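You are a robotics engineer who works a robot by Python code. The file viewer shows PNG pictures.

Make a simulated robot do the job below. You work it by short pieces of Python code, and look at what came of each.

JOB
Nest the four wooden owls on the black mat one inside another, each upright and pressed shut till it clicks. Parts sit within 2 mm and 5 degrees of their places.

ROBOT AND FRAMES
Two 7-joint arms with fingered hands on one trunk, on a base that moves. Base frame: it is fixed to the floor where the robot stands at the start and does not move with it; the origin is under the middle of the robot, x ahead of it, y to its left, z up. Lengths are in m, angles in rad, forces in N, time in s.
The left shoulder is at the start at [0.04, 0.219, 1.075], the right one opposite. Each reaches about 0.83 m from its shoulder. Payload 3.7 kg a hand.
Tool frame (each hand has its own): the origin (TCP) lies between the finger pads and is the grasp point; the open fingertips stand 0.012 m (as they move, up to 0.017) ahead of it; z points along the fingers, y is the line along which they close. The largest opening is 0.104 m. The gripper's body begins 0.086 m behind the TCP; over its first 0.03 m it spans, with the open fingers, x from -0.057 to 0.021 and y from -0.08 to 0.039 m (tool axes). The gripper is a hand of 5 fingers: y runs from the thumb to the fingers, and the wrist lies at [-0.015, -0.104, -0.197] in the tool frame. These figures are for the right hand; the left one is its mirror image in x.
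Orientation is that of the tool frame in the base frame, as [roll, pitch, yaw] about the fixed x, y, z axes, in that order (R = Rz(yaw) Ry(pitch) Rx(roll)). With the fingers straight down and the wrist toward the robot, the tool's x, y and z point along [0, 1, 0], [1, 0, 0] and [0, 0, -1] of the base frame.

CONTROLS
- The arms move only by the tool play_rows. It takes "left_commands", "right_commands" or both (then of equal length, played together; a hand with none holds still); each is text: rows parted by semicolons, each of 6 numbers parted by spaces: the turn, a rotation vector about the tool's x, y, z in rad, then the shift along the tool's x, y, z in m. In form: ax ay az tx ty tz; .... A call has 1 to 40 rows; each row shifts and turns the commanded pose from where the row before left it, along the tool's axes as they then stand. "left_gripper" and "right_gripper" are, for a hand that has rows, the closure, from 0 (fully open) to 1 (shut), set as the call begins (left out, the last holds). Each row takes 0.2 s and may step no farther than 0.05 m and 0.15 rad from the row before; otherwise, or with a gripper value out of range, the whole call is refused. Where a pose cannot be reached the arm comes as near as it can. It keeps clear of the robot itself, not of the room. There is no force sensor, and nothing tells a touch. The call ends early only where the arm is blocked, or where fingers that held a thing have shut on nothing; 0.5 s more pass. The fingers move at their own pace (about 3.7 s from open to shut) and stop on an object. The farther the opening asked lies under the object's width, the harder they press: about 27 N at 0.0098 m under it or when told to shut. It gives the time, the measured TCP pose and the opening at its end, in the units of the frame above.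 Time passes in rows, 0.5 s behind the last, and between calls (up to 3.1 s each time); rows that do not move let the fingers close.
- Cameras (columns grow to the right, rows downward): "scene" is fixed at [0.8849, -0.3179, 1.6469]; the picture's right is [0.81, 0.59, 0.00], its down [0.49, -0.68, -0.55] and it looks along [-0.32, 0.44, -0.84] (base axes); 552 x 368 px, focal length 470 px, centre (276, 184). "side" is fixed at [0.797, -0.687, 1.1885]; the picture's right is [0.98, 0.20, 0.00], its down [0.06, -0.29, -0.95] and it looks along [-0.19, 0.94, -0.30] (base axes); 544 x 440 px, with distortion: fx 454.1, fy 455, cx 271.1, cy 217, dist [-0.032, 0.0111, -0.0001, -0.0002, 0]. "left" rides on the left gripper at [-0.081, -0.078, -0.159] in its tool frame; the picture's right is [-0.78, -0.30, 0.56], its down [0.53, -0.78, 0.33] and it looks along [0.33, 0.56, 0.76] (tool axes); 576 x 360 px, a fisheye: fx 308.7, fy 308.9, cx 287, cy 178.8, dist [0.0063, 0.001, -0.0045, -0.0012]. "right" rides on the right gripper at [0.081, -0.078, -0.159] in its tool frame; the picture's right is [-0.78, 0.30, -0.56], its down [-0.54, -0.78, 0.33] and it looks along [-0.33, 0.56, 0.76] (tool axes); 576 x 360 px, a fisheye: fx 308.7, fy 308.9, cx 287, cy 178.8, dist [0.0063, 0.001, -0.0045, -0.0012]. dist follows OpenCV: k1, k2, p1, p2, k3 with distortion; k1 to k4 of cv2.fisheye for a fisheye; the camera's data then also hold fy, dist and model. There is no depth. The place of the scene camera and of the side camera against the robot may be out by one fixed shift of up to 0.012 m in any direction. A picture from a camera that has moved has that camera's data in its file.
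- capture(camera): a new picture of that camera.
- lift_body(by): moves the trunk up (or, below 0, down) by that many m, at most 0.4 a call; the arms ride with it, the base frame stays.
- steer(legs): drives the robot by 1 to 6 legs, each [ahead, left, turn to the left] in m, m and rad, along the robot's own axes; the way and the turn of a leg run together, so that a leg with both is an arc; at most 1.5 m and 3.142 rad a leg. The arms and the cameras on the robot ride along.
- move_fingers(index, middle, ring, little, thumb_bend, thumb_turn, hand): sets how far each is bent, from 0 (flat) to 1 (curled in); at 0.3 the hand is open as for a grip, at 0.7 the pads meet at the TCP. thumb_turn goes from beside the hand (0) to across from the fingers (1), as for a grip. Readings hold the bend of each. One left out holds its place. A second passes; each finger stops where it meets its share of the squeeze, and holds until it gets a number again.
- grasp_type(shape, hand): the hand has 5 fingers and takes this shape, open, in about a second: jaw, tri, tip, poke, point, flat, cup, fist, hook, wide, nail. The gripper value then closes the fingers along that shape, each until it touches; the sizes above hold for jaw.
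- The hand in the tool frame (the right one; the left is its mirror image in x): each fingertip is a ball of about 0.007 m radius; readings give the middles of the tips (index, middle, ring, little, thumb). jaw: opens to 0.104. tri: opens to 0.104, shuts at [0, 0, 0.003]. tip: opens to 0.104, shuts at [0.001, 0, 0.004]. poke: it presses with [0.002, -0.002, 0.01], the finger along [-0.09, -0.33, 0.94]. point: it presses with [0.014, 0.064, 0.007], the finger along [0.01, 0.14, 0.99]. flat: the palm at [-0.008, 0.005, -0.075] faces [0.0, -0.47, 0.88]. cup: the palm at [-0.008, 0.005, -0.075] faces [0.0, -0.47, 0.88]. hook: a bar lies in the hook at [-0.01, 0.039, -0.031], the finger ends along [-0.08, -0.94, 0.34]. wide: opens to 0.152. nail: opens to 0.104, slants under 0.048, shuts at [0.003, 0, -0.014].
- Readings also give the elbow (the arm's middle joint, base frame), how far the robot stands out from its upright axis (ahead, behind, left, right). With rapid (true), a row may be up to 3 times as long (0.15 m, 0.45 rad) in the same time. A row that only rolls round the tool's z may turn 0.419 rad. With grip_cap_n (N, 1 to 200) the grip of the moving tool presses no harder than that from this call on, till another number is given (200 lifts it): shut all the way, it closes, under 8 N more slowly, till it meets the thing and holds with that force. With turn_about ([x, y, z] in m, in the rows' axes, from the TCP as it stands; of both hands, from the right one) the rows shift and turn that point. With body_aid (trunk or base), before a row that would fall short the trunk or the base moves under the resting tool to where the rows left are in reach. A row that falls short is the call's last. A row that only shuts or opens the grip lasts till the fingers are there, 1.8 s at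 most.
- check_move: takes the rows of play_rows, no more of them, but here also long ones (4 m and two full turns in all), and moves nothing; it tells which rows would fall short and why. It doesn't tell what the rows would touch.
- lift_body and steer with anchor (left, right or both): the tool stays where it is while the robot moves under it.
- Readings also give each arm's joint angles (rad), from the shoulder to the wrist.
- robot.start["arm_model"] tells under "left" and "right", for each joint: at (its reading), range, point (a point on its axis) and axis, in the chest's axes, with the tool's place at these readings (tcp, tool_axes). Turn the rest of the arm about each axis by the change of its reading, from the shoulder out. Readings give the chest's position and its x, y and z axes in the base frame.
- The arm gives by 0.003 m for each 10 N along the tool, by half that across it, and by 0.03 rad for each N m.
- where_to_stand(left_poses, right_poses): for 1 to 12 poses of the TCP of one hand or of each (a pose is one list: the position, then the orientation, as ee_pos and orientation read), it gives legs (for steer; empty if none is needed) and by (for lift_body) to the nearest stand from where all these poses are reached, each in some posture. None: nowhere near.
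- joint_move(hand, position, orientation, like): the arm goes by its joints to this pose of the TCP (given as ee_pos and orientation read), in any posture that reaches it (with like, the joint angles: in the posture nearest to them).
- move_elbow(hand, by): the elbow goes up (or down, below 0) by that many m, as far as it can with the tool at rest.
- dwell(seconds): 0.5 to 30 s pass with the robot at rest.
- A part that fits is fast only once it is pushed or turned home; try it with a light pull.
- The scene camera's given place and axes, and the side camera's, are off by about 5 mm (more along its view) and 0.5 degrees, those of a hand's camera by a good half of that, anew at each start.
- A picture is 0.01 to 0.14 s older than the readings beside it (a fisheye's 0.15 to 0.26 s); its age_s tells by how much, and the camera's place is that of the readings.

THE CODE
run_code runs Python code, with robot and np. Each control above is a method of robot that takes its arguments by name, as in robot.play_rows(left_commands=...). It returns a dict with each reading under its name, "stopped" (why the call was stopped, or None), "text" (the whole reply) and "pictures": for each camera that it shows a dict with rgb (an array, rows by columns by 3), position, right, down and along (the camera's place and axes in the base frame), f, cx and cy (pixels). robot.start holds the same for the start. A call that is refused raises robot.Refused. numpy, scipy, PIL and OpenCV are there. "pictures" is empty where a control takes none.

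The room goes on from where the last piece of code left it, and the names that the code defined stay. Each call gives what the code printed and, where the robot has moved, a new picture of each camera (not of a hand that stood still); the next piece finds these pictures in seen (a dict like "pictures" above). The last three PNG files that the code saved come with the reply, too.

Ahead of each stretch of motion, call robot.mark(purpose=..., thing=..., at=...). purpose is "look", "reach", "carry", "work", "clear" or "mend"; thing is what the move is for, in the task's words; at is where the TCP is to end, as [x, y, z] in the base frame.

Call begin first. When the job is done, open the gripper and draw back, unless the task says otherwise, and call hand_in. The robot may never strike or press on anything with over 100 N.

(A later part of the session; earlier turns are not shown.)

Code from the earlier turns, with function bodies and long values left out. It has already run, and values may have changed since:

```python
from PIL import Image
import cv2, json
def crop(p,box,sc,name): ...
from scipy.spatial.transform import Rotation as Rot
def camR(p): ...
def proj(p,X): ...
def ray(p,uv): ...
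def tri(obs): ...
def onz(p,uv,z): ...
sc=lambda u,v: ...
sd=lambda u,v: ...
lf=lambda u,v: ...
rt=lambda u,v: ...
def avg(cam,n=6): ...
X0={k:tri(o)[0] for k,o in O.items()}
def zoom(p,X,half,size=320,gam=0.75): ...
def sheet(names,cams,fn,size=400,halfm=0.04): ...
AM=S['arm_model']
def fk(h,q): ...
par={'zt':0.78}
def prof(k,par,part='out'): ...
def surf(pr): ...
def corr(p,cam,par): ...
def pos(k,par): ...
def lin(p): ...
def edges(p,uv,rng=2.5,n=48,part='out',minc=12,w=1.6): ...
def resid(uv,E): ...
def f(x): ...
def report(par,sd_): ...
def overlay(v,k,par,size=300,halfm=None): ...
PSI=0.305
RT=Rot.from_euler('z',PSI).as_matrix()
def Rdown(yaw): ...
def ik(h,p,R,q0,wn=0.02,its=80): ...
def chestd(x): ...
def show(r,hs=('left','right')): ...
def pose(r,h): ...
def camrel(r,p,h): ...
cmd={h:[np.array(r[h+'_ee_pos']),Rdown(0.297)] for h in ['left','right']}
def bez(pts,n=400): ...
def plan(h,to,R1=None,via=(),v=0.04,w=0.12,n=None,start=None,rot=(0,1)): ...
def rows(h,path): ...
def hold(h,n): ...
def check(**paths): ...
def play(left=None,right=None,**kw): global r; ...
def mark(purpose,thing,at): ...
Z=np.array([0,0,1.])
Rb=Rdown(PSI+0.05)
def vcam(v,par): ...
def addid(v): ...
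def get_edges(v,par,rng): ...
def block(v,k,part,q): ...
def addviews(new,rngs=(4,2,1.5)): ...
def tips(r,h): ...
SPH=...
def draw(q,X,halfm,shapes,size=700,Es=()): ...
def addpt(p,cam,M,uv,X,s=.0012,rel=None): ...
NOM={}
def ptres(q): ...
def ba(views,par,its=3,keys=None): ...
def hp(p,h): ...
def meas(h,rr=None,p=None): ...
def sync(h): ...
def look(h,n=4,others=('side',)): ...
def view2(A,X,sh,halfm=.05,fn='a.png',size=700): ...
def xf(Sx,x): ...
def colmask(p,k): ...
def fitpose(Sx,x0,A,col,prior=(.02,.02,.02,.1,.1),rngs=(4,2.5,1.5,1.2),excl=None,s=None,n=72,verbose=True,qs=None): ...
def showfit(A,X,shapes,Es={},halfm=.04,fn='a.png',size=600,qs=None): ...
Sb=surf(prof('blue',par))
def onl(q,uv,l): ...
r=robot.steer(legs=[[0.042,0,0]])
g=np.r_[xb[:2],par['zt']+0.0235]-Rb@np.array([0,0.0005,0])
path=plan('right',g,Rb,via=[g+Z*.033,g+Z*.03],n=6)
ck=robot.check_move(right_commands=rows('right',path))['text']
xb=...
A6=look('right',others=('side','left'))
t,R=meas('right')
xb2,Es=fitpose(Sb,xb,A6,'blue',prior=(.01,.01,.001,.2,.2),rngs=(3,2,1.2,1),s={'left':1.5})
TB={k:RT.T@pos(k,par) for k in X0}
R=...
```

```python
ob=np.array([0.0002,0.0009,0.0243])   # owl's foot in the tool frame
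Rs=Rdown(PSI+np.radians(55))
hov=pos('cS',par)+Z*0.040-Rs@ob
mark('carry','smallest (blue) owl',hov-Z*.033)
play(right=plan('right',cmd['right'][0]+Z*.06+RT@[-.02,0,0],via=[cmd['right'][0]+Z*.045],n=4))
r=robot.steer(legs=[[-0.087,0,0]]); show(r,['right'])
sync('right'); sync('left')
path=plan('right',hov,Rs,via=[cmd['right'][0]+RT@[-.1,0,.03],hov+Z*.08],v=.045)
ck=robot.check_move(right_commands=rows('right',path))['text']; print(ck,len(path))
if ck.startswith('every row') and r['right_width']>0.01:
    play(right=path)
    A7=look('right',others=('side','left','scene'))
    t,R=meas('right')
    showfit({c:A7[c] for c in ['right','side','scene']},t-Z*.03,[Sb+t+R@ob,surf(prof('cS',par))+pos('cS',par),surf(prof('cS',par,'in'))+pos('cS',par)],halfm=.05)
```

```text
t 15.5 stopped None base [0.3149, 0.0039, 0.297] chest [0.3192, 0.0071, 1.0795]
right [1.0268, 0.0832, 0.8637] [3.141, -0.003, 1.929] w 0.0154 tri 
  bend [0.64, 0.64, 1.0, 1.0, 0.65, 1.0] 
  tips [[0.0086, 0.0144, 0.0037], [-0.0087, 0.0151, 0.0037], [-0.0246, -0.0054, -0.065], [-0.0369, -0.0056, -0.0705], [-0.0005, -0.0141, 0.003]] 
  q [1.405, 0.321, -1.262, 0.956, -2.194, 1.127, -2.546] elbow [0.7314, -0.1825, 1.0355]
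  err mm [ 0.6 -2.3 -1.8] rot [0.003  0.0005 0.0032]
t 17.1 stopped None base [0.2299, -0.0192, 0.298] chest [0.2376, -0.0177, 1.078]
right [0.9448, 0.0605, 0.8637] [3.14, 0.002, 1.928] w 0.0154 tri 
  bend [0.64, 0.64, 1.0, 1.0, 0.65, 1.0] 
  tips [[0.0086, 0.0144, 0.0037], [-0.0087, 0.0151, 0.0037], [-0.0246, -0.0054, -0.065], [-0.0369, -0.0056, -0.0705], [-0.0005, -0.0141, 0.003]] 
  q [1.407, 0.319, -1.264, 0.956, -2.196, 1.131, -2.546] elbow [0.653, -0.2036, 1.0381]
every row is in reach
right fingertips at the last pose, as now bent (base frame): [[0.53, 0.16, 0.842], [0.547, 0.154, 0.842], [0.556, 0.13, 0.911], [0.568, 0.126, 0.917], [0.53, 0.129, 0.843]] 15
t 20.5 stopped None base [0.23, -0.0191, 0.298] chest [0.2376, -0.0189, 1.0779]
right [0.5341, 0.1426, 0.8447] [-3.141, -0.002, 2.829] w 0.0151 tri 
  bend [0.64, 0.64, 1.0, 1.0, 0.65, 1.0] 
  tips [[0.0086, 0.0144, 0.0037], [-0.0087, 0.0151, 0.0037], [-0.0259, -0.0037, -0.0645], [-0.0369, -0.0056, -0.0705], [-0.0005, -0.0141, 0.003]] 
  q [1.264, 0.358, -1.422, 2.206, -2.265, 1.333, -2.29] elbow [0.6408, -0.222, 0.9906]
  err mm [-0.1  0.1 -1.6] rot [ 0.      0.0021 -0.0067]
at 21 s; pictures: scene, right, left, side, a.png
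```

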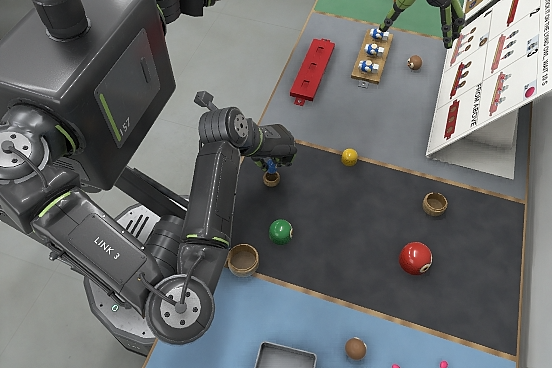

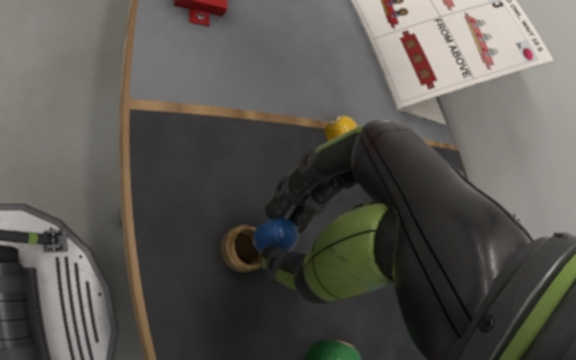

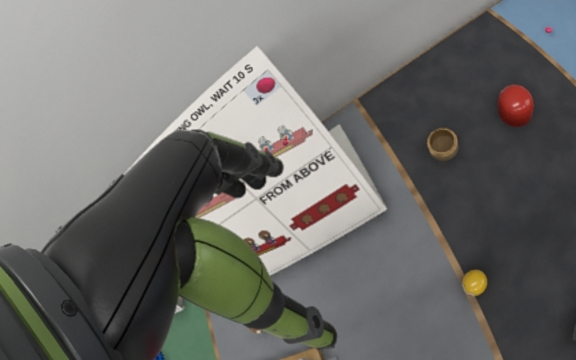

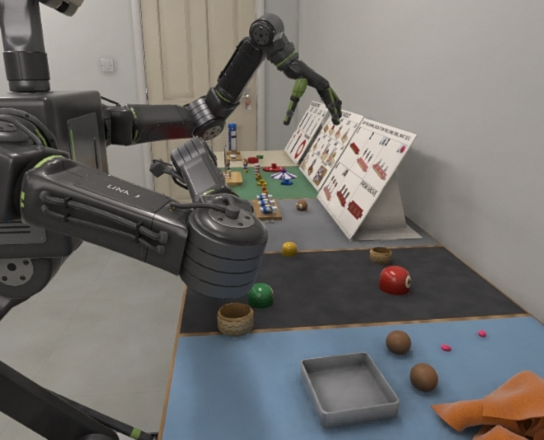

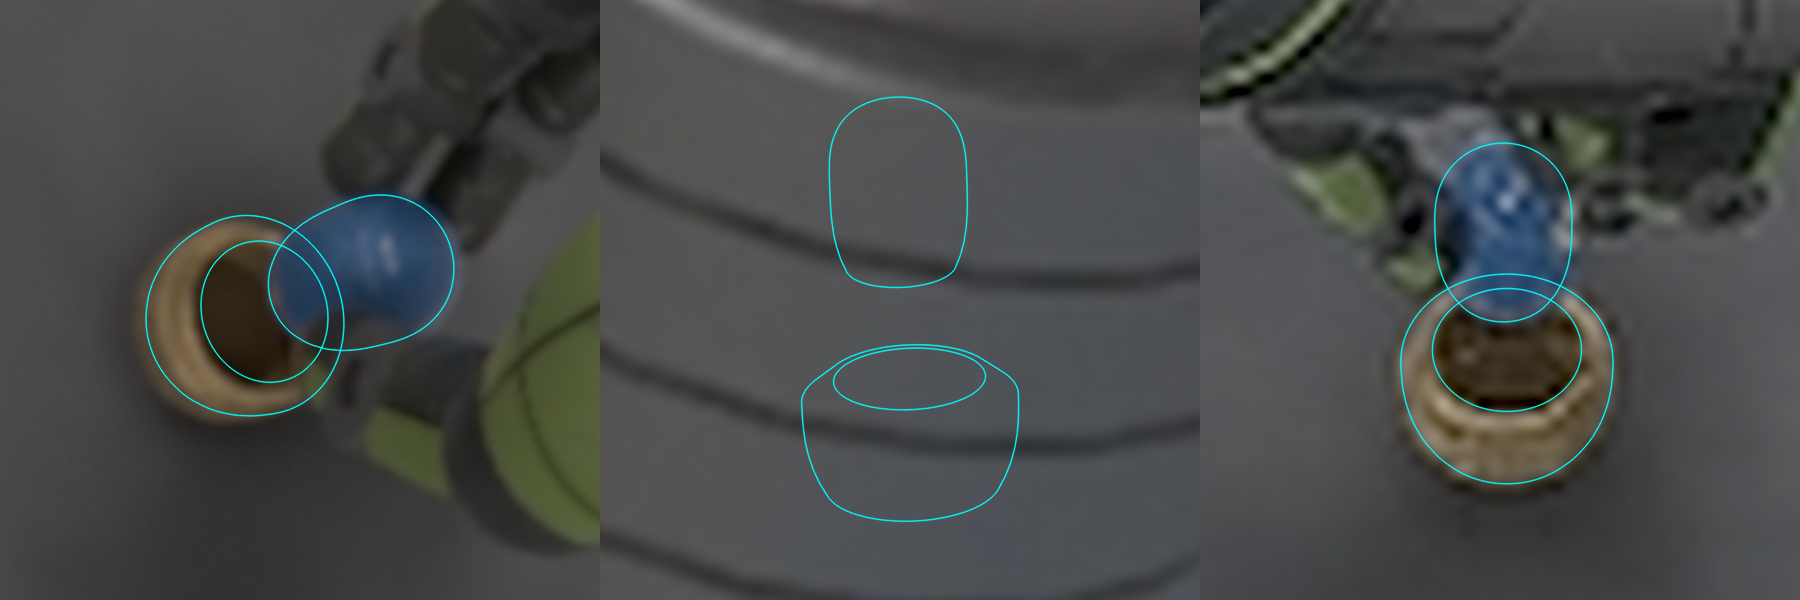

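```python
def shiftcam(q,d):
    q=dict(q); R=camR(q); q['position']=q['position']+d[:3]; R2=cv2.Rodrigues(np.array(d[3:],float))[0]@R; q['right'],q['down'],q['along']=R2.T; return q
def joint(A,objs,rngs=(3.5,2,1.3,1),s=None,csig=None,n=72):
    """objs: name -> dict(parts=[(S,part)],x=,sd=,col=,cams=,front=[names],excl={cam:fn})"""
    s=dict(dict(left=.6,right=.6,side=.7,scene=.8),**(s or {})); cams=list(A); names=list(objs)
    cs={c:([.0009]*3+[.002]*3 if c in('left','right') else [.0004]*3+[.0001]*3) for c in cams}; cs.update(csig or {})
    base={c:corr(A[c],c,par) for c in cams}
    x0=np.concatenate([objs[k]['x'] for k in names]+[np.zeros(6)]*len(cams)); sd=np.concatenate([objs[k]['sd'] for k in names]+[cs[c] for c in cams]); z=np.zeros(len(x0))
    def un(z):
        x=x0+z*sd; return {k:x[5*i:5*i+5] for i,k in enumerate(names)},{c:shiftcam(base[c],x[5*len(names)+6*j:][:6]) for j,c in enumerate(cams)}
    for rng in rngs:
        X,Q=un(z); B=[]
        for k in names:
            o=objs[k]
            for c in o.get('cams',cams):
                for Sx,part in o['parts']:
                    E=edges(A[c],proj(Q[c],xf(Sx,X[k])),rng if c in('left','right') else min(rng,1.5),n=n,part=part,minc=o.get('minc',10))
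                    if len(E) and o.get('col'):
                        m=colmask(A[c],o['col']); u=np.round(E[:,:2]-E[:,2:4]*(1.6 if part=='out' else -1)).astype(int); E=E[m[u[:,1],u[:,0]]]
                    fr=[xf(objs[f]['parts'][0][0],X[f]) if isinstance(f,str) else f for f in o.get('front',[])+o.get('frontc',{}).get(c,[])]
                    for F in fr:
                        hl=cv2.convexHull(proj(Q[c],F).astype(np.float32))
                        if len(E): E=E[[cv2.pointPolygonTest(hl,(float(e[0]),float(e[1])),True)<(-1.5 if c in('left','right') else -.7) for e in E]]
                    if len(E)>2: B.append((k,c,Sx,part,E))
        def fb(b,X,Q):
            k,c,Sx,part,E=b; return (resid(proj(Q[c],xf(Sx,X[k])),E)-par[c+'.b']*(1 if part=='out' else -1))/s[c]
        for it in range(5):
            X,Q=un(z); H=np.eye(len(z)); g=z.copy()
            pert=[un(z+np.eye(len(z))[i]*.01) for i in range(len(z))]
            for b in B:
                r0=fb(b,X,Q); I=list(5*names.index(b[0])+np.arange(5))+list(5*len(names)+6*cams.index(b[1])+np.arange(6))
                J=np.array([(fb(b,*pert[i])-r0)/.01 for i in I]).T; w=1/(1+r0**2)
                H[np.ix_(I,I)]+=J.T@(J*w[:,None]); g[I]+=J.T@(w*r0)
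            z=z-np.linalg.solve(H,g)
    X,Q=un(z); sdd=np.sqrt(np.diag(np.linalg.inv(H)))*sd
    for i,k in enumerate(names): print(k,X[k],'sd',sdd[5*i:5*i+5])
    for j,c in enumerate(cams): print(' ',c,(z*sd)[5*len(names)+6*j:][:6],[(b[0],b[3],len(b[4]),round(float(np.median(np.abs(fb(b,X,Q)))*s[c]),2)) for b in B if b[1]==c])
    Es={c:np.vstack([b[4] for b in B if b[1]==c]) for c in cams if any(b[1]==c for b in B)}
    return X,Q,Es
def ob_(k,x=None,sd=None,**kw):
    parts=[(surf(prof(k,par)),'out')]+([(surf(prof(k,par,'in')),'in')] if k[0]=='c' else [])
    return dict(parts=parts,x=np.r_[pos(k,par),0,0] if x is None else np.array(x,float),sd=np.array(sd or [.001,.001,.0002,.001,.001]),col='wood' if k[0]=='c' else k,**kw)
def showj(objs,X,Q,Es,ctr,halfm=.045,fn='a.png',size=600,extra=()):
    sh=[xf(Sx,X[k]) for k in objs for Sx,_ in objs[k]['parts']]+list(extra)
    Image.fromarray(np.hstack([draw(Q[c],ctr,halfm,sh,size,[Es[c]] if c in Es else []) for c in Q])).save(fn)
def thumbvol(h):
    t,R=meas(h); a=np.array(r[h+'_fingertips'][4]); return np.vstack([a+SPH*.009+[0,0,.001],a+[0,-.004,-.02]+SPH*.011])@R.T+t
t,R=meas('right'); th=thumbvol('right')
objs={'blue':ob_('blue',np.r_[t+R@ob,0,0],[.002,.002,.0008,.03,.03],front=[th]),'cS':ob_('cS',front=['blue',th])}
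X,Q,Es=joint({c:A7[c] for c in ['right','scene']},objs)
print('cup - owl',X['cS'][:3]-X['blue'][:3])
showj(objs,X,Q,Es,t-Z*.03,size=800)
```

```text
blue [ 0.5342  0.1445  0.8219 -0.006   0.0287] sd [0.0005 0.0005 0.0005 0.0185 0.0182]
cS [ 0.5342  0.143   0.7819 -0.0001  0.0001] sd [0.0004 0.0004 0.0002 0.001  0.001 ]
  right [ 0.0013  0.0005 -0.0004  0.0014 -0.0021 -0.0001] [('blue', 'out', 37, 0.12), ('cS', 'out', 49, 0.41), ('cS', 'in', 44, 0.53)]
  scene [-0.0003 -0.0001  0.0001 -0.      0.      0.    ] [('blue', 'out', 36, 0.31), ('cS', 'out', 54, 0.15), ('cS', 'in', 47, 0.11)]
cup - owl [-0.     -0.0016 -0.04  ]
at 21 s; pictures: a.png
```

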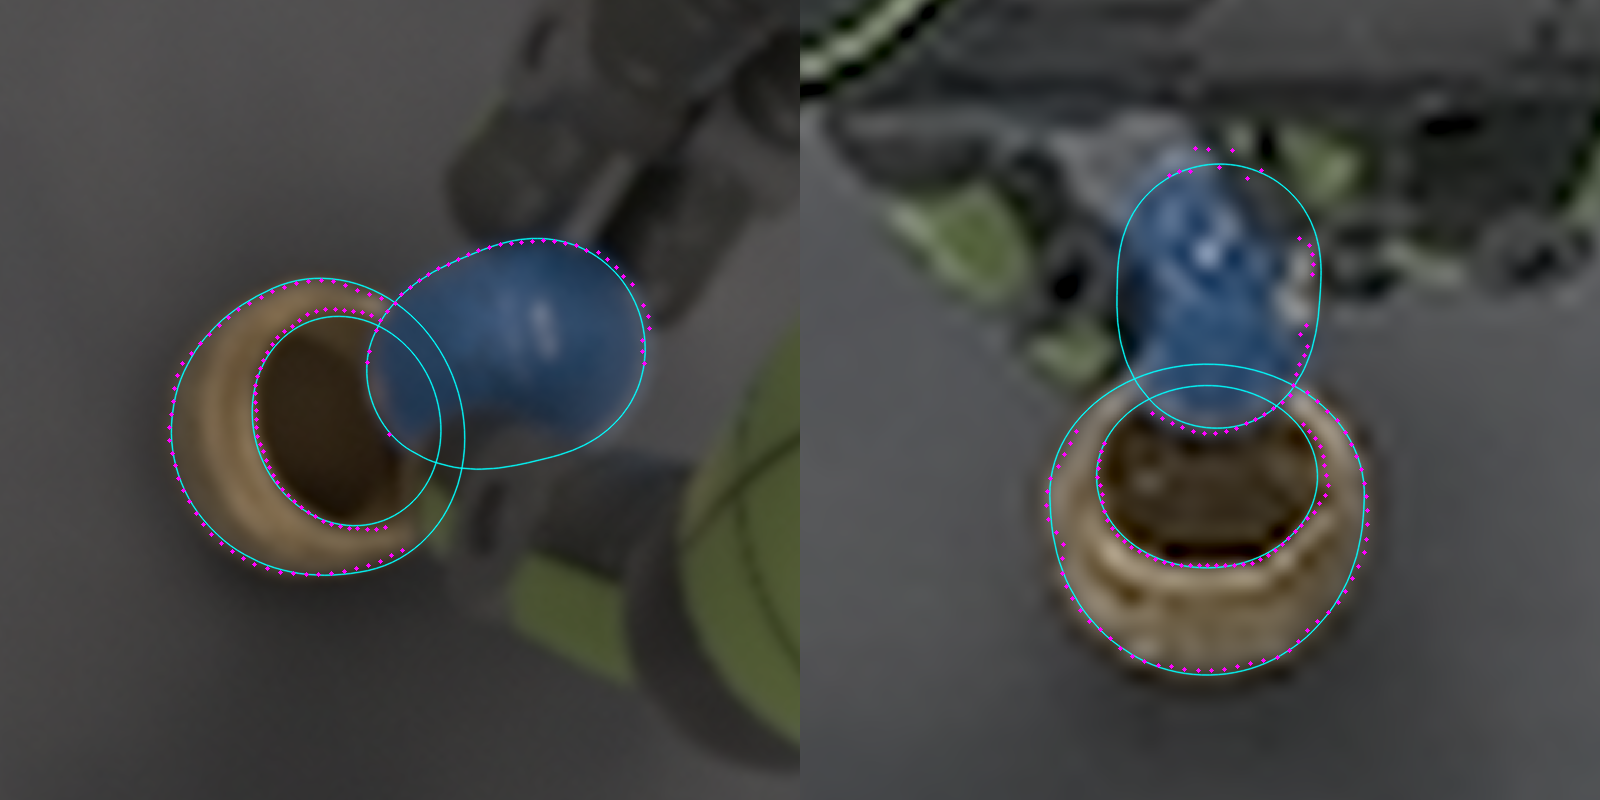

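```python
c0=cmd['right'][0]; g=c0+[0,-.0014,-.034]
play(right=plan('right',g,via=[g+Z*.028],n=6))
A8=look('right',others=('scene',))
t,R=meas('right'); th=thumbvol('right')
objs={'blue':ob_('blue',np.r_[t+R@ob,0,0],[.002,.002,.0015,.05,.05],front=[th],cams=['right']),'cS':ob_('cS',front=['blue',th])}
X,Q,Es=joint(A8,objs)
print('cup - owl',X['cS'][:3]-X['blue'][:3])
showj(objs,X,Q,Es,t-Z*.015,size=800,halfm=.035)
```

```text
t 22.0 stopped None base [0.23, -0.0191, 0.298] chest [0.2376, -0.019, 1.0779]
right [0.5328, 0.1409, 0.8112] [3.14, -0.002, 2.829] w 0.015 tri 
  bend [0.64, 0.64, 1.0, 1.0, 0.65, 1.0] 
  tips [[0.0086, 0.0144, 0.0037], [-0.0087, 0.0151, 0.0037], [-0.0259, -0.0037, -0.0645], [-0.0369, -0.0056, -0.0705], [0.0015, -0.0137, 0.0028]] 
  q [1.201, 0.375, -1.482, 2.194, -2.358, 1.283, -2.293] elbow [0.6353, -0.2281, 0.9708]
  err mm [-1.4 -0.2 -1.1] rot [ 0.0021  0.0014 -0.0067]
blue [ 0.5346  0.1433  0.7895 -0.0005  0.0254] sd [0.0012 0.001  0.0013 0.0448 0.0465]
cS [0.5341 0.1423 0.7819 0.     0.    ] sd [0.0005 0.0005 0.0002 0.001  0.001 ]
  right [ 0.0006  0.001   0.0003  0.0009 -0.0008  0.0003] [('blue', 'out', 17, 0.27), ('cS', 'out', 25, 0.36)]
  scene [-0.0002 -0.0001  0.     -0.      0.      0.    ] [('cS', 'out', 34, 0.16)]
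cup - owl [-0.0005 -0.001  -0.0076]
at 22 s; pictures: scene, right, side, a.png
```

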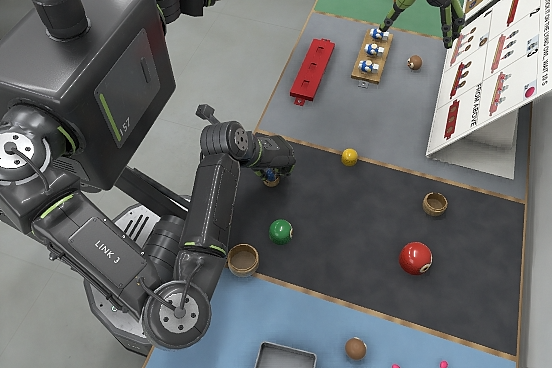

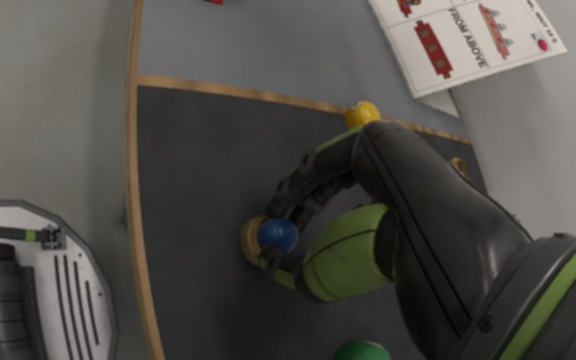

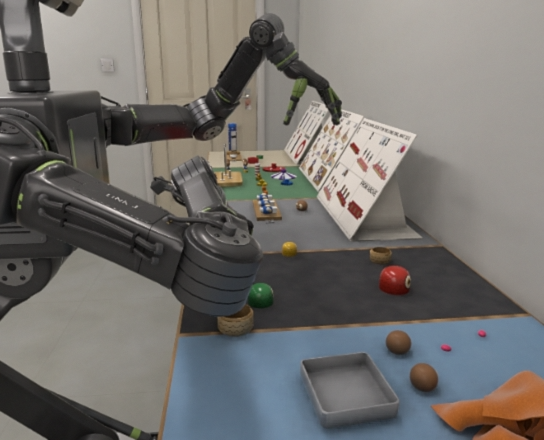

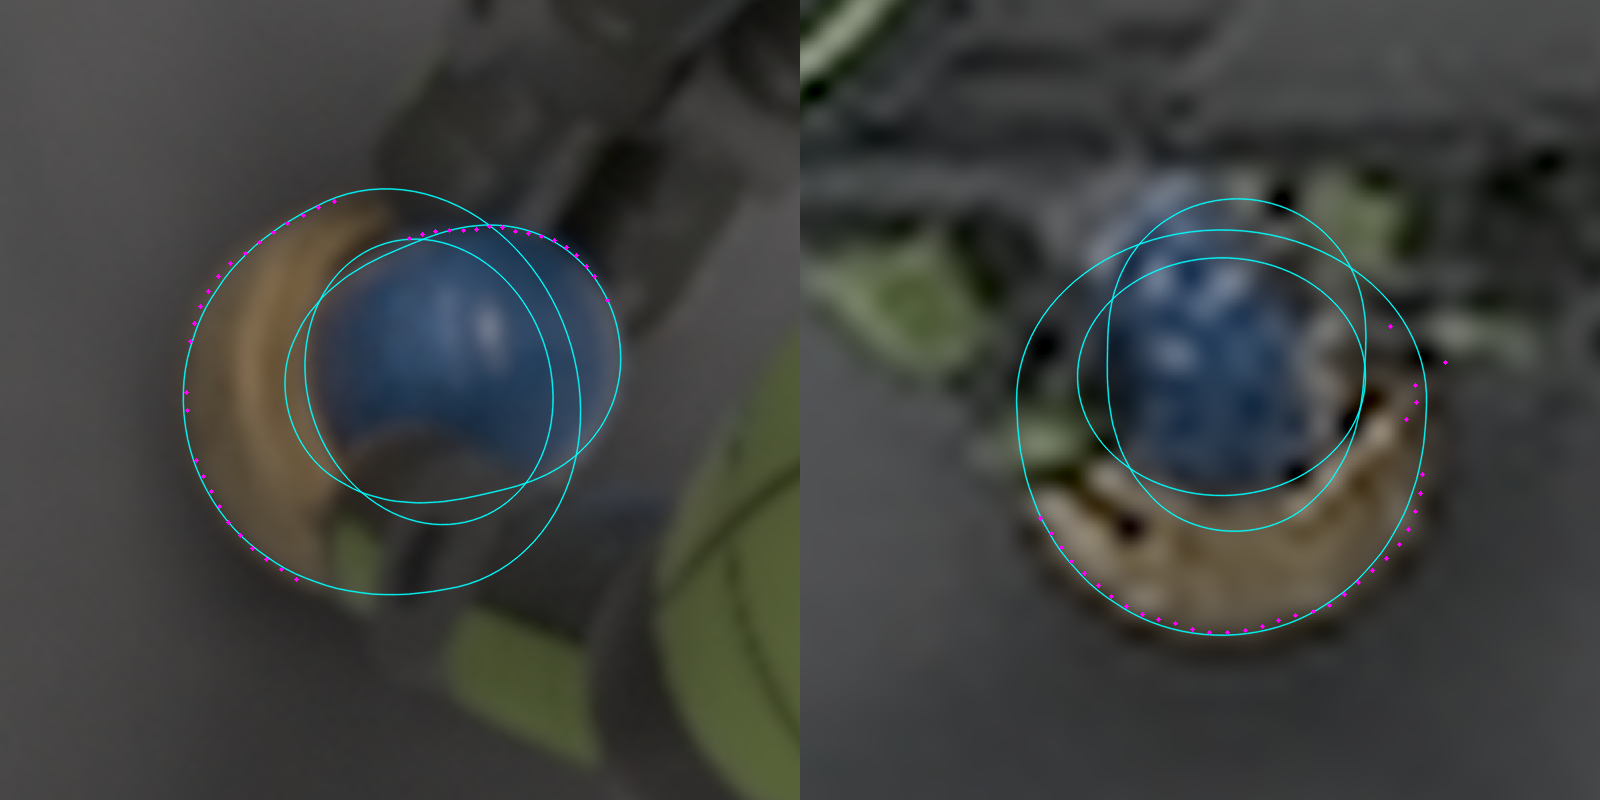

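```python
park=RT@np.array([0.54,-0.43,1.05]); Rp=Rdown(PSI+np.radians(35))
mark('clear','smallest (blue) owl',park)
play(right=hold('right',1),right_gripper=0.66)
A9=look('right',others=('scene',))
t,R=meas('right'); th=thumbvol('right')
objs={'blue':ob_('blue',np.r_[pos('cS',par)+Z*.004,0,0],[.002,.002,.002,.05,.05],front=[th]),'cS':ob_('cS',front=['blue',th])}
X,Q,Es=joint(A9,objs)
showj(objs,X,Q,Es,t-Z*.015,size=800,halfm=.035)
Ry=Rdown(PSI+np.radians(-45))
prey=pos('yellow',par)+Z*.055
pr=plan('right',park,Rp,via=[cmd['right'][0]+Z*.15],n=17)
pl=plan('left',prey,Ry,via=[prey+Z*.12],n=17)
check(left=pl,right=pr)
ch=RT.T@np.array(r['chest position'])
q,e,pts=ik('right',RT.T@park-ch,RT.T@Rp,r['right_joint angles'],wn=.002); print(q,e,pts[[3,5]]+ch)
qq=dict(NOM['right']); qq['position']=park+Rp@qq['position']; qq['right'],qq['down'],qq['along']=(Rp@camR(NOM['right'])).T
print({k:proj(qq,pos(k,par)+Z*.03)[0] for k in X0})
```

```text
t 23.4 stopped None base [0.23, -0.0191, 0.298] chest [0.2376, -0.019, 1.0779]
right [0.5325, 0.1413, 0.8112] [-3.141, -0.002, 2.829] w 0.0354 tri 
  bend [0.56, 0.56, 0.96, 0.97, 0.57, 1.0] 
  tips [[0.009, 0.025, 0.0039], [-0.0087, 0.0252, 0.0042], [-0.0247, -0.0074, -0.0558], [-0.0371, -0.0079, -0.0633], [0.0, -0.0259, 0.0028]] 
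  q [1.201, 0.374, -1.482, 2.192, -2.358, 1.283, -2.293] elbow [0.6382, -0.2277, 0.9737]
  err mm [-1.7  0.2 -1.1] rot [ 0.      0.0021 -0.0067]
blue [0.5329 0.1432 0.7881 0.0787 0.0372] sd [0.0007 0.0008 0.0005 0.0381 0.037 ]
cS [ 0.5346  0.1428  0.7819 -0.     -0.    ] sd [0.0004 0.0005 0.0002 0.001  0.001 ]
  right [ 0.0007  0.001  -0.0002  0.0009 -0.0003  0.0003] [('blue', 'out', 27, 0.18), ('cS', 'out', 32, 0.3), ('cS', 'in', 6, 0.89)]
  scene [-0.0001 -0.0001  0.     -0.      0.      0.    ] [('blue', 'out', 50, 0.37), ('cS', 'out', 34, 0.17), ('cS', 'in', 7, 0.24)]
every row is in reach
left fingertips at the last pose, as now bent (base frame): [[0.689, 0.259, 0.834], [0.698, 0.274, 0.833], [0.706, 0.288, 0.837], [0.711, 0.303, 0.856], [0.588, 0.318, 0.835]]
right fingertips at the last pose, as now bent (base frame): [[0.652, -0.223, 1.045], [0.666, -0.234, 1.045], [0.659, -0.269, 1.105], [0.668, -0.277, 1.112], [0.628, -0.269, 1.046]]
[ 1.7379  1.6437 -1.0738  2.1415 -1.1785  1.4795 -3.002 ] 0.0433602468707293 [[ 0.2516 -0.6266  1.087 ]
 [ 0.4633 -0.5021  1.2475]]
{'yellow': array([155.1792, -17.2162]), 'green': array([146.9322,  73.3921]), 'red': array([263.2441,  45.9965]), 'blue': array([317.7273,  86.083 ]), 'cS': array([95.2256, 27.2036]), 'cM': array([243.0323,   2.1839]), 'cL': array([135.5186, 125.922 ])}
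at 23 s; pictures: scene, right, side, a.png
```

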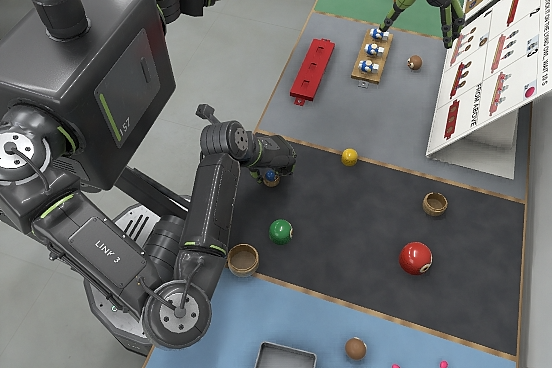

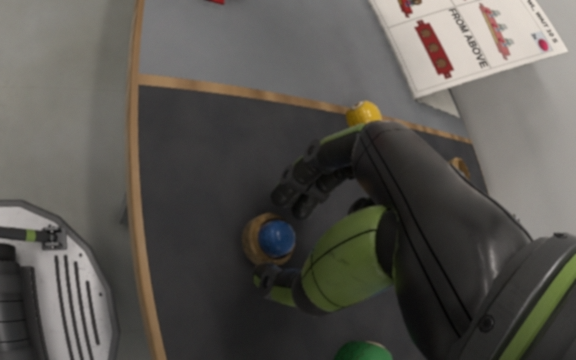

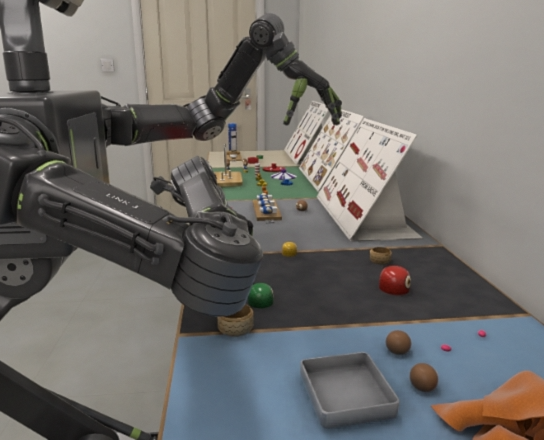

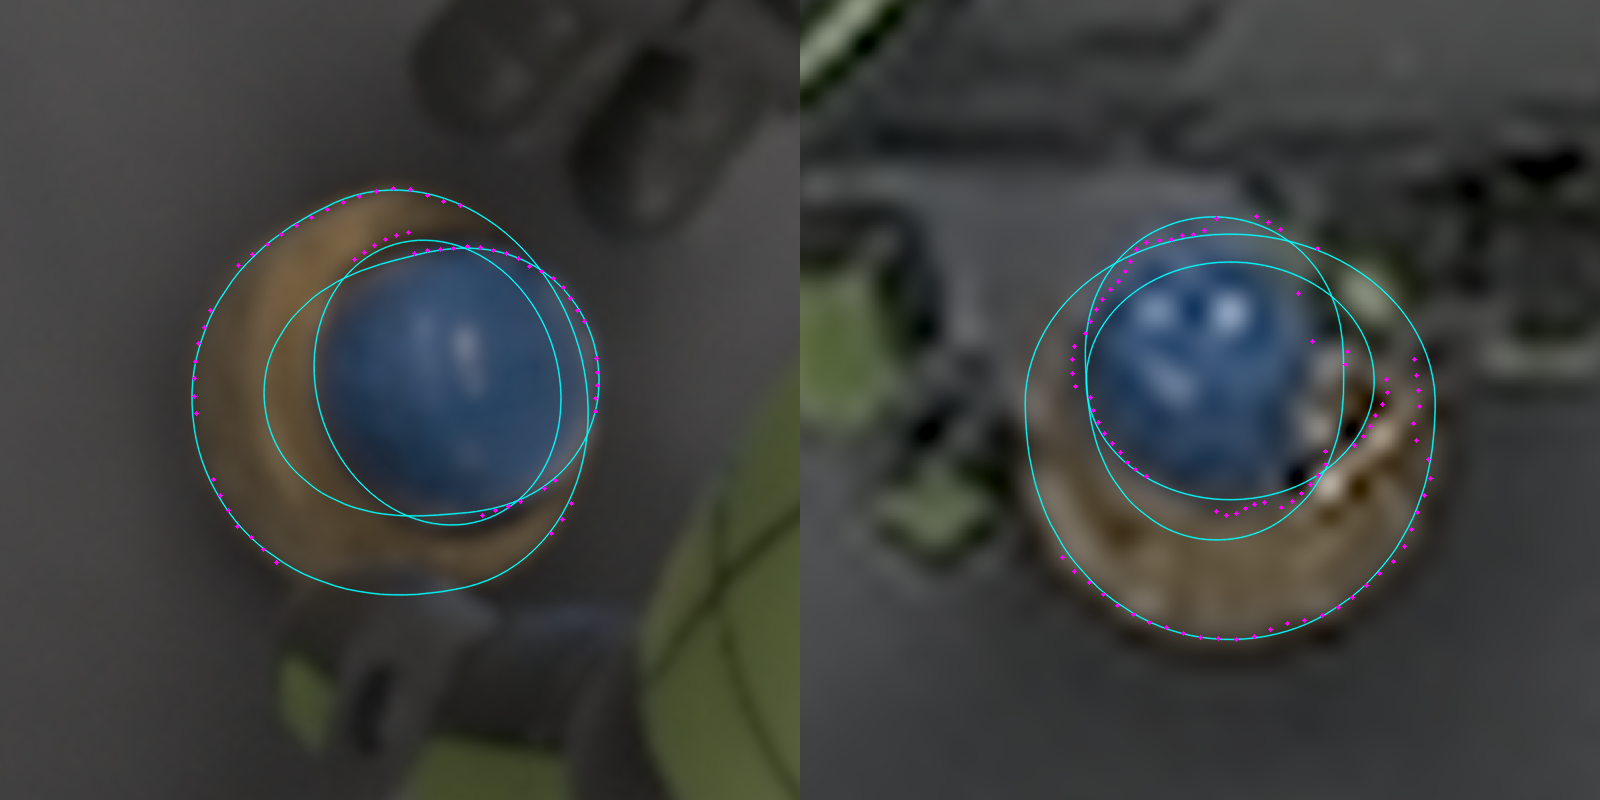

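```python
Rp=Rdown(PSI+np.radians(25))@Rot.from_euler('x',-np.radians(18)).as_matrix(); park=RT@np.array([0.58,-0.44,1.06])
qq=dict(NOM['right']); qq['position']=park+Rp@qq['position']; qq['right'],qq['down'],qq['along']=(Rp@camR(NOM['right'])).T
print(Rp[:,2],{k:proj(qq,pos(k,par)+Z*.03)[0] for k in X0})
q,e,pts=ik('right',RT.T@park-ch,RT.T@Rp,r['right_joint angles'],wn=.01); print(q,e,pts[[3,5]]+ch)
pr=plan('right',park,Rp,via=[cmd['right'][0]+Z*.08,cmd['right'][0]+Z*.18],n=17,rot=(.1,1))
pl=plan('left',prey,Ry,via=[prey+Z*.12],n=17)
ck=robot.check_move(right_commands=rows('right',pr),left_commands=rows('left',pl))['text']; print(ck)
if ck.startswith('every row'):
    mark('reach','head of the yellow owl',prey-Z*.04)
    r=robot.grasp_type(shape='tri',hand='left')
    play(left=pl,right=pr,left_gripper=0.48)
    A10=look('left',others=('side','right','scene'))
    X=pos('cS',par)+Z*.018
    showfit({c:A10[c] for c in ['left','side','right']},X,[],halfm=.03)
```

```text
[ 0.2279  0.2087 -0.9511] {'yellow': array([53.7597, 41.3334]), 'green': array([ 54.994 , 135.1384]), 'red': array([167.855 ,  91.5732]), 'blue': array([228.4687, 122.6529]), 'cS': array([-1.471 , 93.0643]), 'cM': array([142.0886,  50.9962]), 'cL': array([ 51.1169, 191.8948])}
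[ 1.8069  1.7977 -1.2275  2.2053 -1.2882  1.1002 -3.002 ] 0.029597567659804844 [[ 0.2054 -0.6223  1.0728]
 [ 0.4411 -0.5213  1.2155]]
every row is in reach
left fingertips at the last pose, as now bent (base frame): [[0.689, 0.259, 0.834], [0.698, 0.274, 0.833], [0.706, 0.288, 0.837], [0.711, 0.303, 0.856], [0.588, 0.318, 0.835]]
right fingertips at the last pose, as now bent (base frame): [[0.697, -0.223, 1.063], [0.709, -0.236, 1.063], [0.684, -0.281, 1.11], [0.69, -0.292, 1.116], [0.667, -0.262, 1.048]]
t 29.5 stopped None base [0.23, -0.0191, 0.298] chest [0.2375, -0.0193, 1.0789]
left [0.6408, 0.2905, 0.8375] [-3.135, 0.0, 1.095] w 0.0534 tri 
  bend [0.5, 0.49, 0.95, 0.96, 0.5, 1.0] 
  tips [[-0.0091, 0.0328, 0.0037], [0.0072, 0.0331, 0.0028], [0.0248, -0.0074, -0.0556], [0.0356, -0.0085, -0.0619], [0.0004, -0.0354, 0.0026]] 
  q [0.869, 0.89, -0.803, 1.941, 1.196, -1.241, 0.058] elbow [0.3027, 0.4786, 0.954]
right [0.6848, -0.2454, 1.0612] [2.827, -0.001, 2.316] w 0.0354 tri 
  bend [0.56, 0.56, 0.95, 0.97, 0.57, 1.0] 
  tips [[0.009, 0.025, 0.0039], [-0.0087, 0.0252, 0.0042], [-0.0243, -0.0075, -0.0555], [-0.0375, -0.009, -0.0623], [0.0, -0.0259, 0.0028]] 
  q [0.361, 1.114, 0.599, 2.204, -1.546, 1.662, -3.011] elbow [0.4821, -0.4775, 0.9621]
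  err mm [-0.3 -2.4  0.5] rot [0.003  0.0059 0.0046]
  err mm [-0.6  0.1  1.2] rot [0.001  0.0004 0.0039]
at 30 s; pictures: scene, right, left, side, a.png
```

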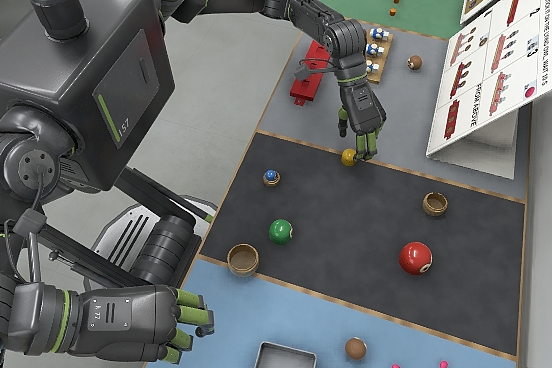

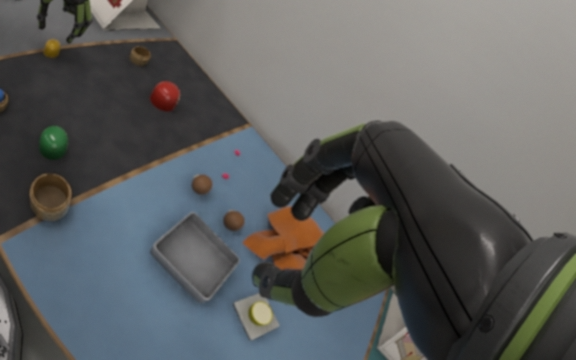

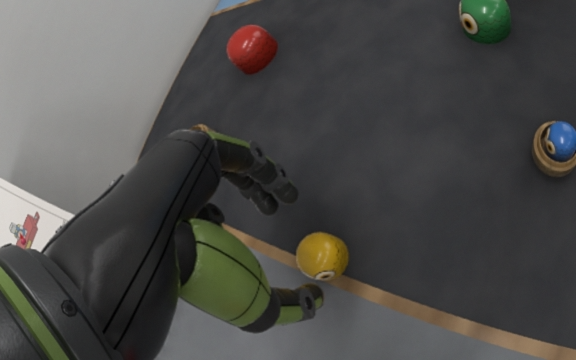

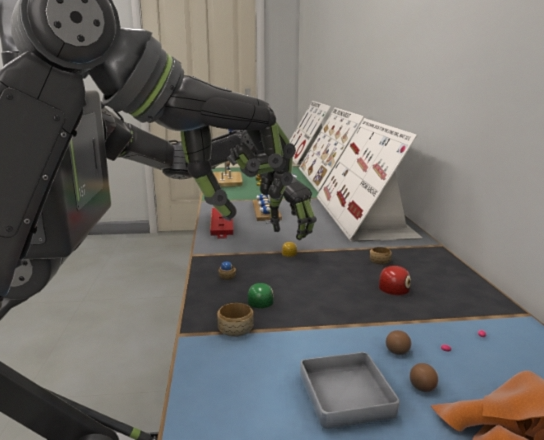

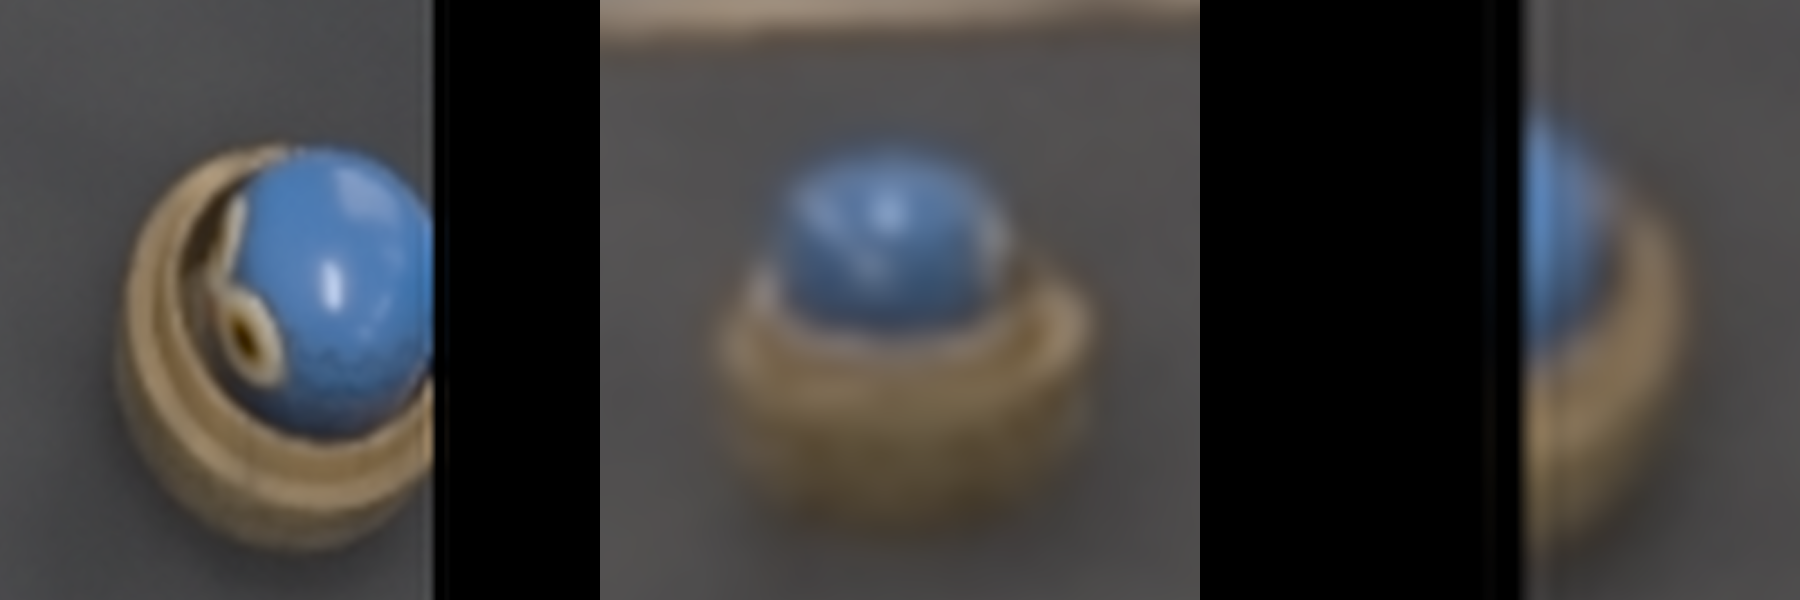

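```python
def hullmask(p,cam,vols,pad=3):
    m=np.zeros(p['rgb'].shape[:2],np.uint8); q=corr(p,cam,par)
    for V in vols: cv2.fillConvexPoly(m,cv2.convexHull(proj(q,V).astype(np.float32)).round().astype(np.int32),1)
    return cv2.dilate(m,np.ones((2*pad+1,)*2,np.uint8))>0
m7=np.zeros((360,576),bool); m7[:,252:]=True
m10=cv2.dilate(colmask(A10['left'],'blue').astype(np.uint8),np.ones((5,5),np.uint8))>0
addviews([dict(cam='left',p=A10['left'],objs=['yellow','red','green'],s=.7),dict(cam='right',p=A10['right'],objs=['yellow','red','green','cM','cL'],s=.7),dict(cam='left',p=A7['left'],objs=['yellow','red','cM'],s=.7),dict(cam='right',p=A7['right'],objs=['cS'],mask=m7,s=.7)],(3,1.5,1.2))
objs={'blue':ob_('blue',np.r_[pos('cS',par)+Z*.004,0,0],[.002,.002,.002,.01,.01]),'cS':ob_('cS',front=['blue'])}
Sb=objs['blue']['parts'][0][0]
objs['blue']['front']=[surf(np.array([[.0135,0],[.0135,.012]]))+pos('cS',par)]
X,Q,Es=joint({c:A10[c] for c in ['left','side','scene']},objs)
showj(objs,X,Q,Es,pos('cS',par)+Z*.017,halfm=.03)
t,R=meas('left')
objs={'yellow':ob_('yellow')}
X,Q,Es=joint({c:A10[c] for c in ['left','side','right']},objs)
showj(objs,X,Q,Es,t-Z*.025,halfm=.06,fn='b.png',extra=[a+SPH*.007 for a in tips(r,'left')[[0,1,4]]])
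print(t,hp(A10['left'],'left')[0],R.T@(X['yellow'][:3]-t))
```

```text
zt zt=0.7815(0.0005)
yellow x=0.6407(0.0004) y=0.2931(0.0004) R=0.0176(0.0001) H=0.0268(0.0008) n=3.7869(0.4577) m=3.1080(0.6014)
green x=0.6262(0.0003) y=0.0494(0.0004) R=0.0237(0.0001) H=0.0339(0.0011) n=3.9514(0.3968) m=2.7520(0.5736)
red x=0.8718(0.0004) y=0.1561(0.0004) R=0.0295(0.0001) H=0.0426(0.0009) n=4.5272(0.3358) m=2.7583(0.4862)
blue x=0.9945(0.0005) y=0.0720(0.0005) R=0.0113(0.0001) H=0.0135(0.0022) hs=0.0151(0.0020) n=3.0800(0.6193) m=2.4256(0.6551) a=0.1894(0.0243) k=3.2609(0.6090)
cS x=0.5340(0.0003) y=0.1434(0.0004) R=0.0179(0.0001) hs=0.0160(0.0006) lip=0.0033(0.0005) dl=0.0040(0.0007) di=0.0054(0.0002) a=0.1677(0.0206) k=3.2757(0.5381)
cM x=0.8482(0.0004) y=0.2905(0.0004) R=0.0239(0.0002) hs=0.0229(0.0005) lip=0.0029(0.0004) dl=0.0041(0.0007) di=0.0056(0.0002) a=0.1207(0.0108) k=2.7305(0.5021)
cL x=0.6051(0.0004) y=-0.0457(0.0004) R=0.0299(0.0002) hs=0.0274(0.0007) lip=0.0040(0.0006) dl=0.0022(0.0003) di=0.0054(0.0002) a=0.0606(0.0088) k=3.1871(0.6425)
scene 0=-0.0086(0.0021) 1=0.0007(0.0020) 2=0.0162(0.0009) 3=0.0039(0.0021) 4=0.0069(0.0022) 5=-0.0033(0.0010) b=-0.1259(0.0497)
side 0=-0.0028(0.0012) 1=0.0043(0.0009) 2=0.0052(0.0008) 3=-0.0047(0.0011) 4=0.0001(0.0014) 5=-0.0006(0.0008) b=-0.0284(0.0485)
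left 0=0.0001(0.0005) 1=-0.0024(0.0005) 2=0.0044(0.0006) 3=0.0015(0.0016) 4=0.0018(0.0015) 5=-0.0064(0.0012) b=-0.2057(0.0555)
right 0=0.0003(0.0005) 1=0.0000(0.0004) 2=0.0039(0.0005) 3=-0.0039(0.0014) 4=-0.0001(0.0015) 5=-0.0046(0.0012) b=-0.1004(0.0553)
v5 0=0.0001(0.0004) 1=-0.0002(0.0004) 2=0.0005(0.0004) 3=0.0003(0.0012) 4=-0.0002(0.0011) 5=-0.0008(0.0010)
v6 0=0.0000(0.0004) 1=0.0002(0.0004) 2=0.0001(0.0004) 3=-0.0019(0.0011) 4=-0.0000(0.0011) 5=-0.0002(0.0011)
v7 0=0.0008(0.0004) 1=-0.0001(0.0004) 2=0.0006(0.0004) 3=-0.0002(0.0011) 4=0.0006(0.0011) 5=-0.0000(0.0011)
v8 0=0.0006(0.0004) 1=-0.0004(0.0004) 2=0.0003(0.0005) 3=0.0011(0.0014) 4=0.0013(0.0013) 5=-0.0001(0.0015)
[0.14, 0.17, 0.16, 0.17, 0.16, 0.17, 0.16, 0.14, 0.19, 0.14, 0.37]
blue [ 0.5333  0.1424  0.7853  0.0001 -0.0007] sd [0.0004 0.0005 0.0004 0.01   0.0099]
cS [ 0.5339  0.1443  0.7815 -0.0001  0.0001] sd [0.0003 0.0004 0.0002 0.001  0.001 ]
  left [ 0.0003 -0.0002 -0.0002 -0.0001 -0.0004  0.0002] [('blue', 'out', 16, 0.2), ('cS', 'out', 39, 0.3), ('cS', 'in', 10, 0.64)]
  side [-0.0002 -0.0001 -0.0001 -0.      0.      0.    ] [('blue', 'out', 31, 0.23), ('cS', 'out', 53, 0.29), ('cS', 'in', 4, 0.18)]
  scene [ 0.0002  0.0001 -0.      0.     -0.     -0.    ] [('blue', 'out', 24, 0.13), ('cS', 'out', 34, 0.31), ('cS', 'in', 9, 0.41)]
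yellow [ 0.6403  0.2933  0.7815 -0.      0.    ] sd [0.0004 0.0006 0.0002 0.001  0.001 ]
  left [ 0.0004  0.     -0.0011 -0.0003 -0.0001 -0.    ] [('yellow', 'out', 52, 0.12)]
  side [-0.      0.      0.0002  0.      0.      0.    ] [('yellow', 'out', 72, 0.13)]
  right [-0.     -0.0004 -0.0001 -0.001   0.0001 -0.0001] [('yellow', 'out', 72, 0.13)]
[0.6406 0.2898 0.8374] [0.6405 0.2894 0.8374] [ 0.0029 -0.0016  0.0559]
at 30 s; pictures: a.png, b.png
```

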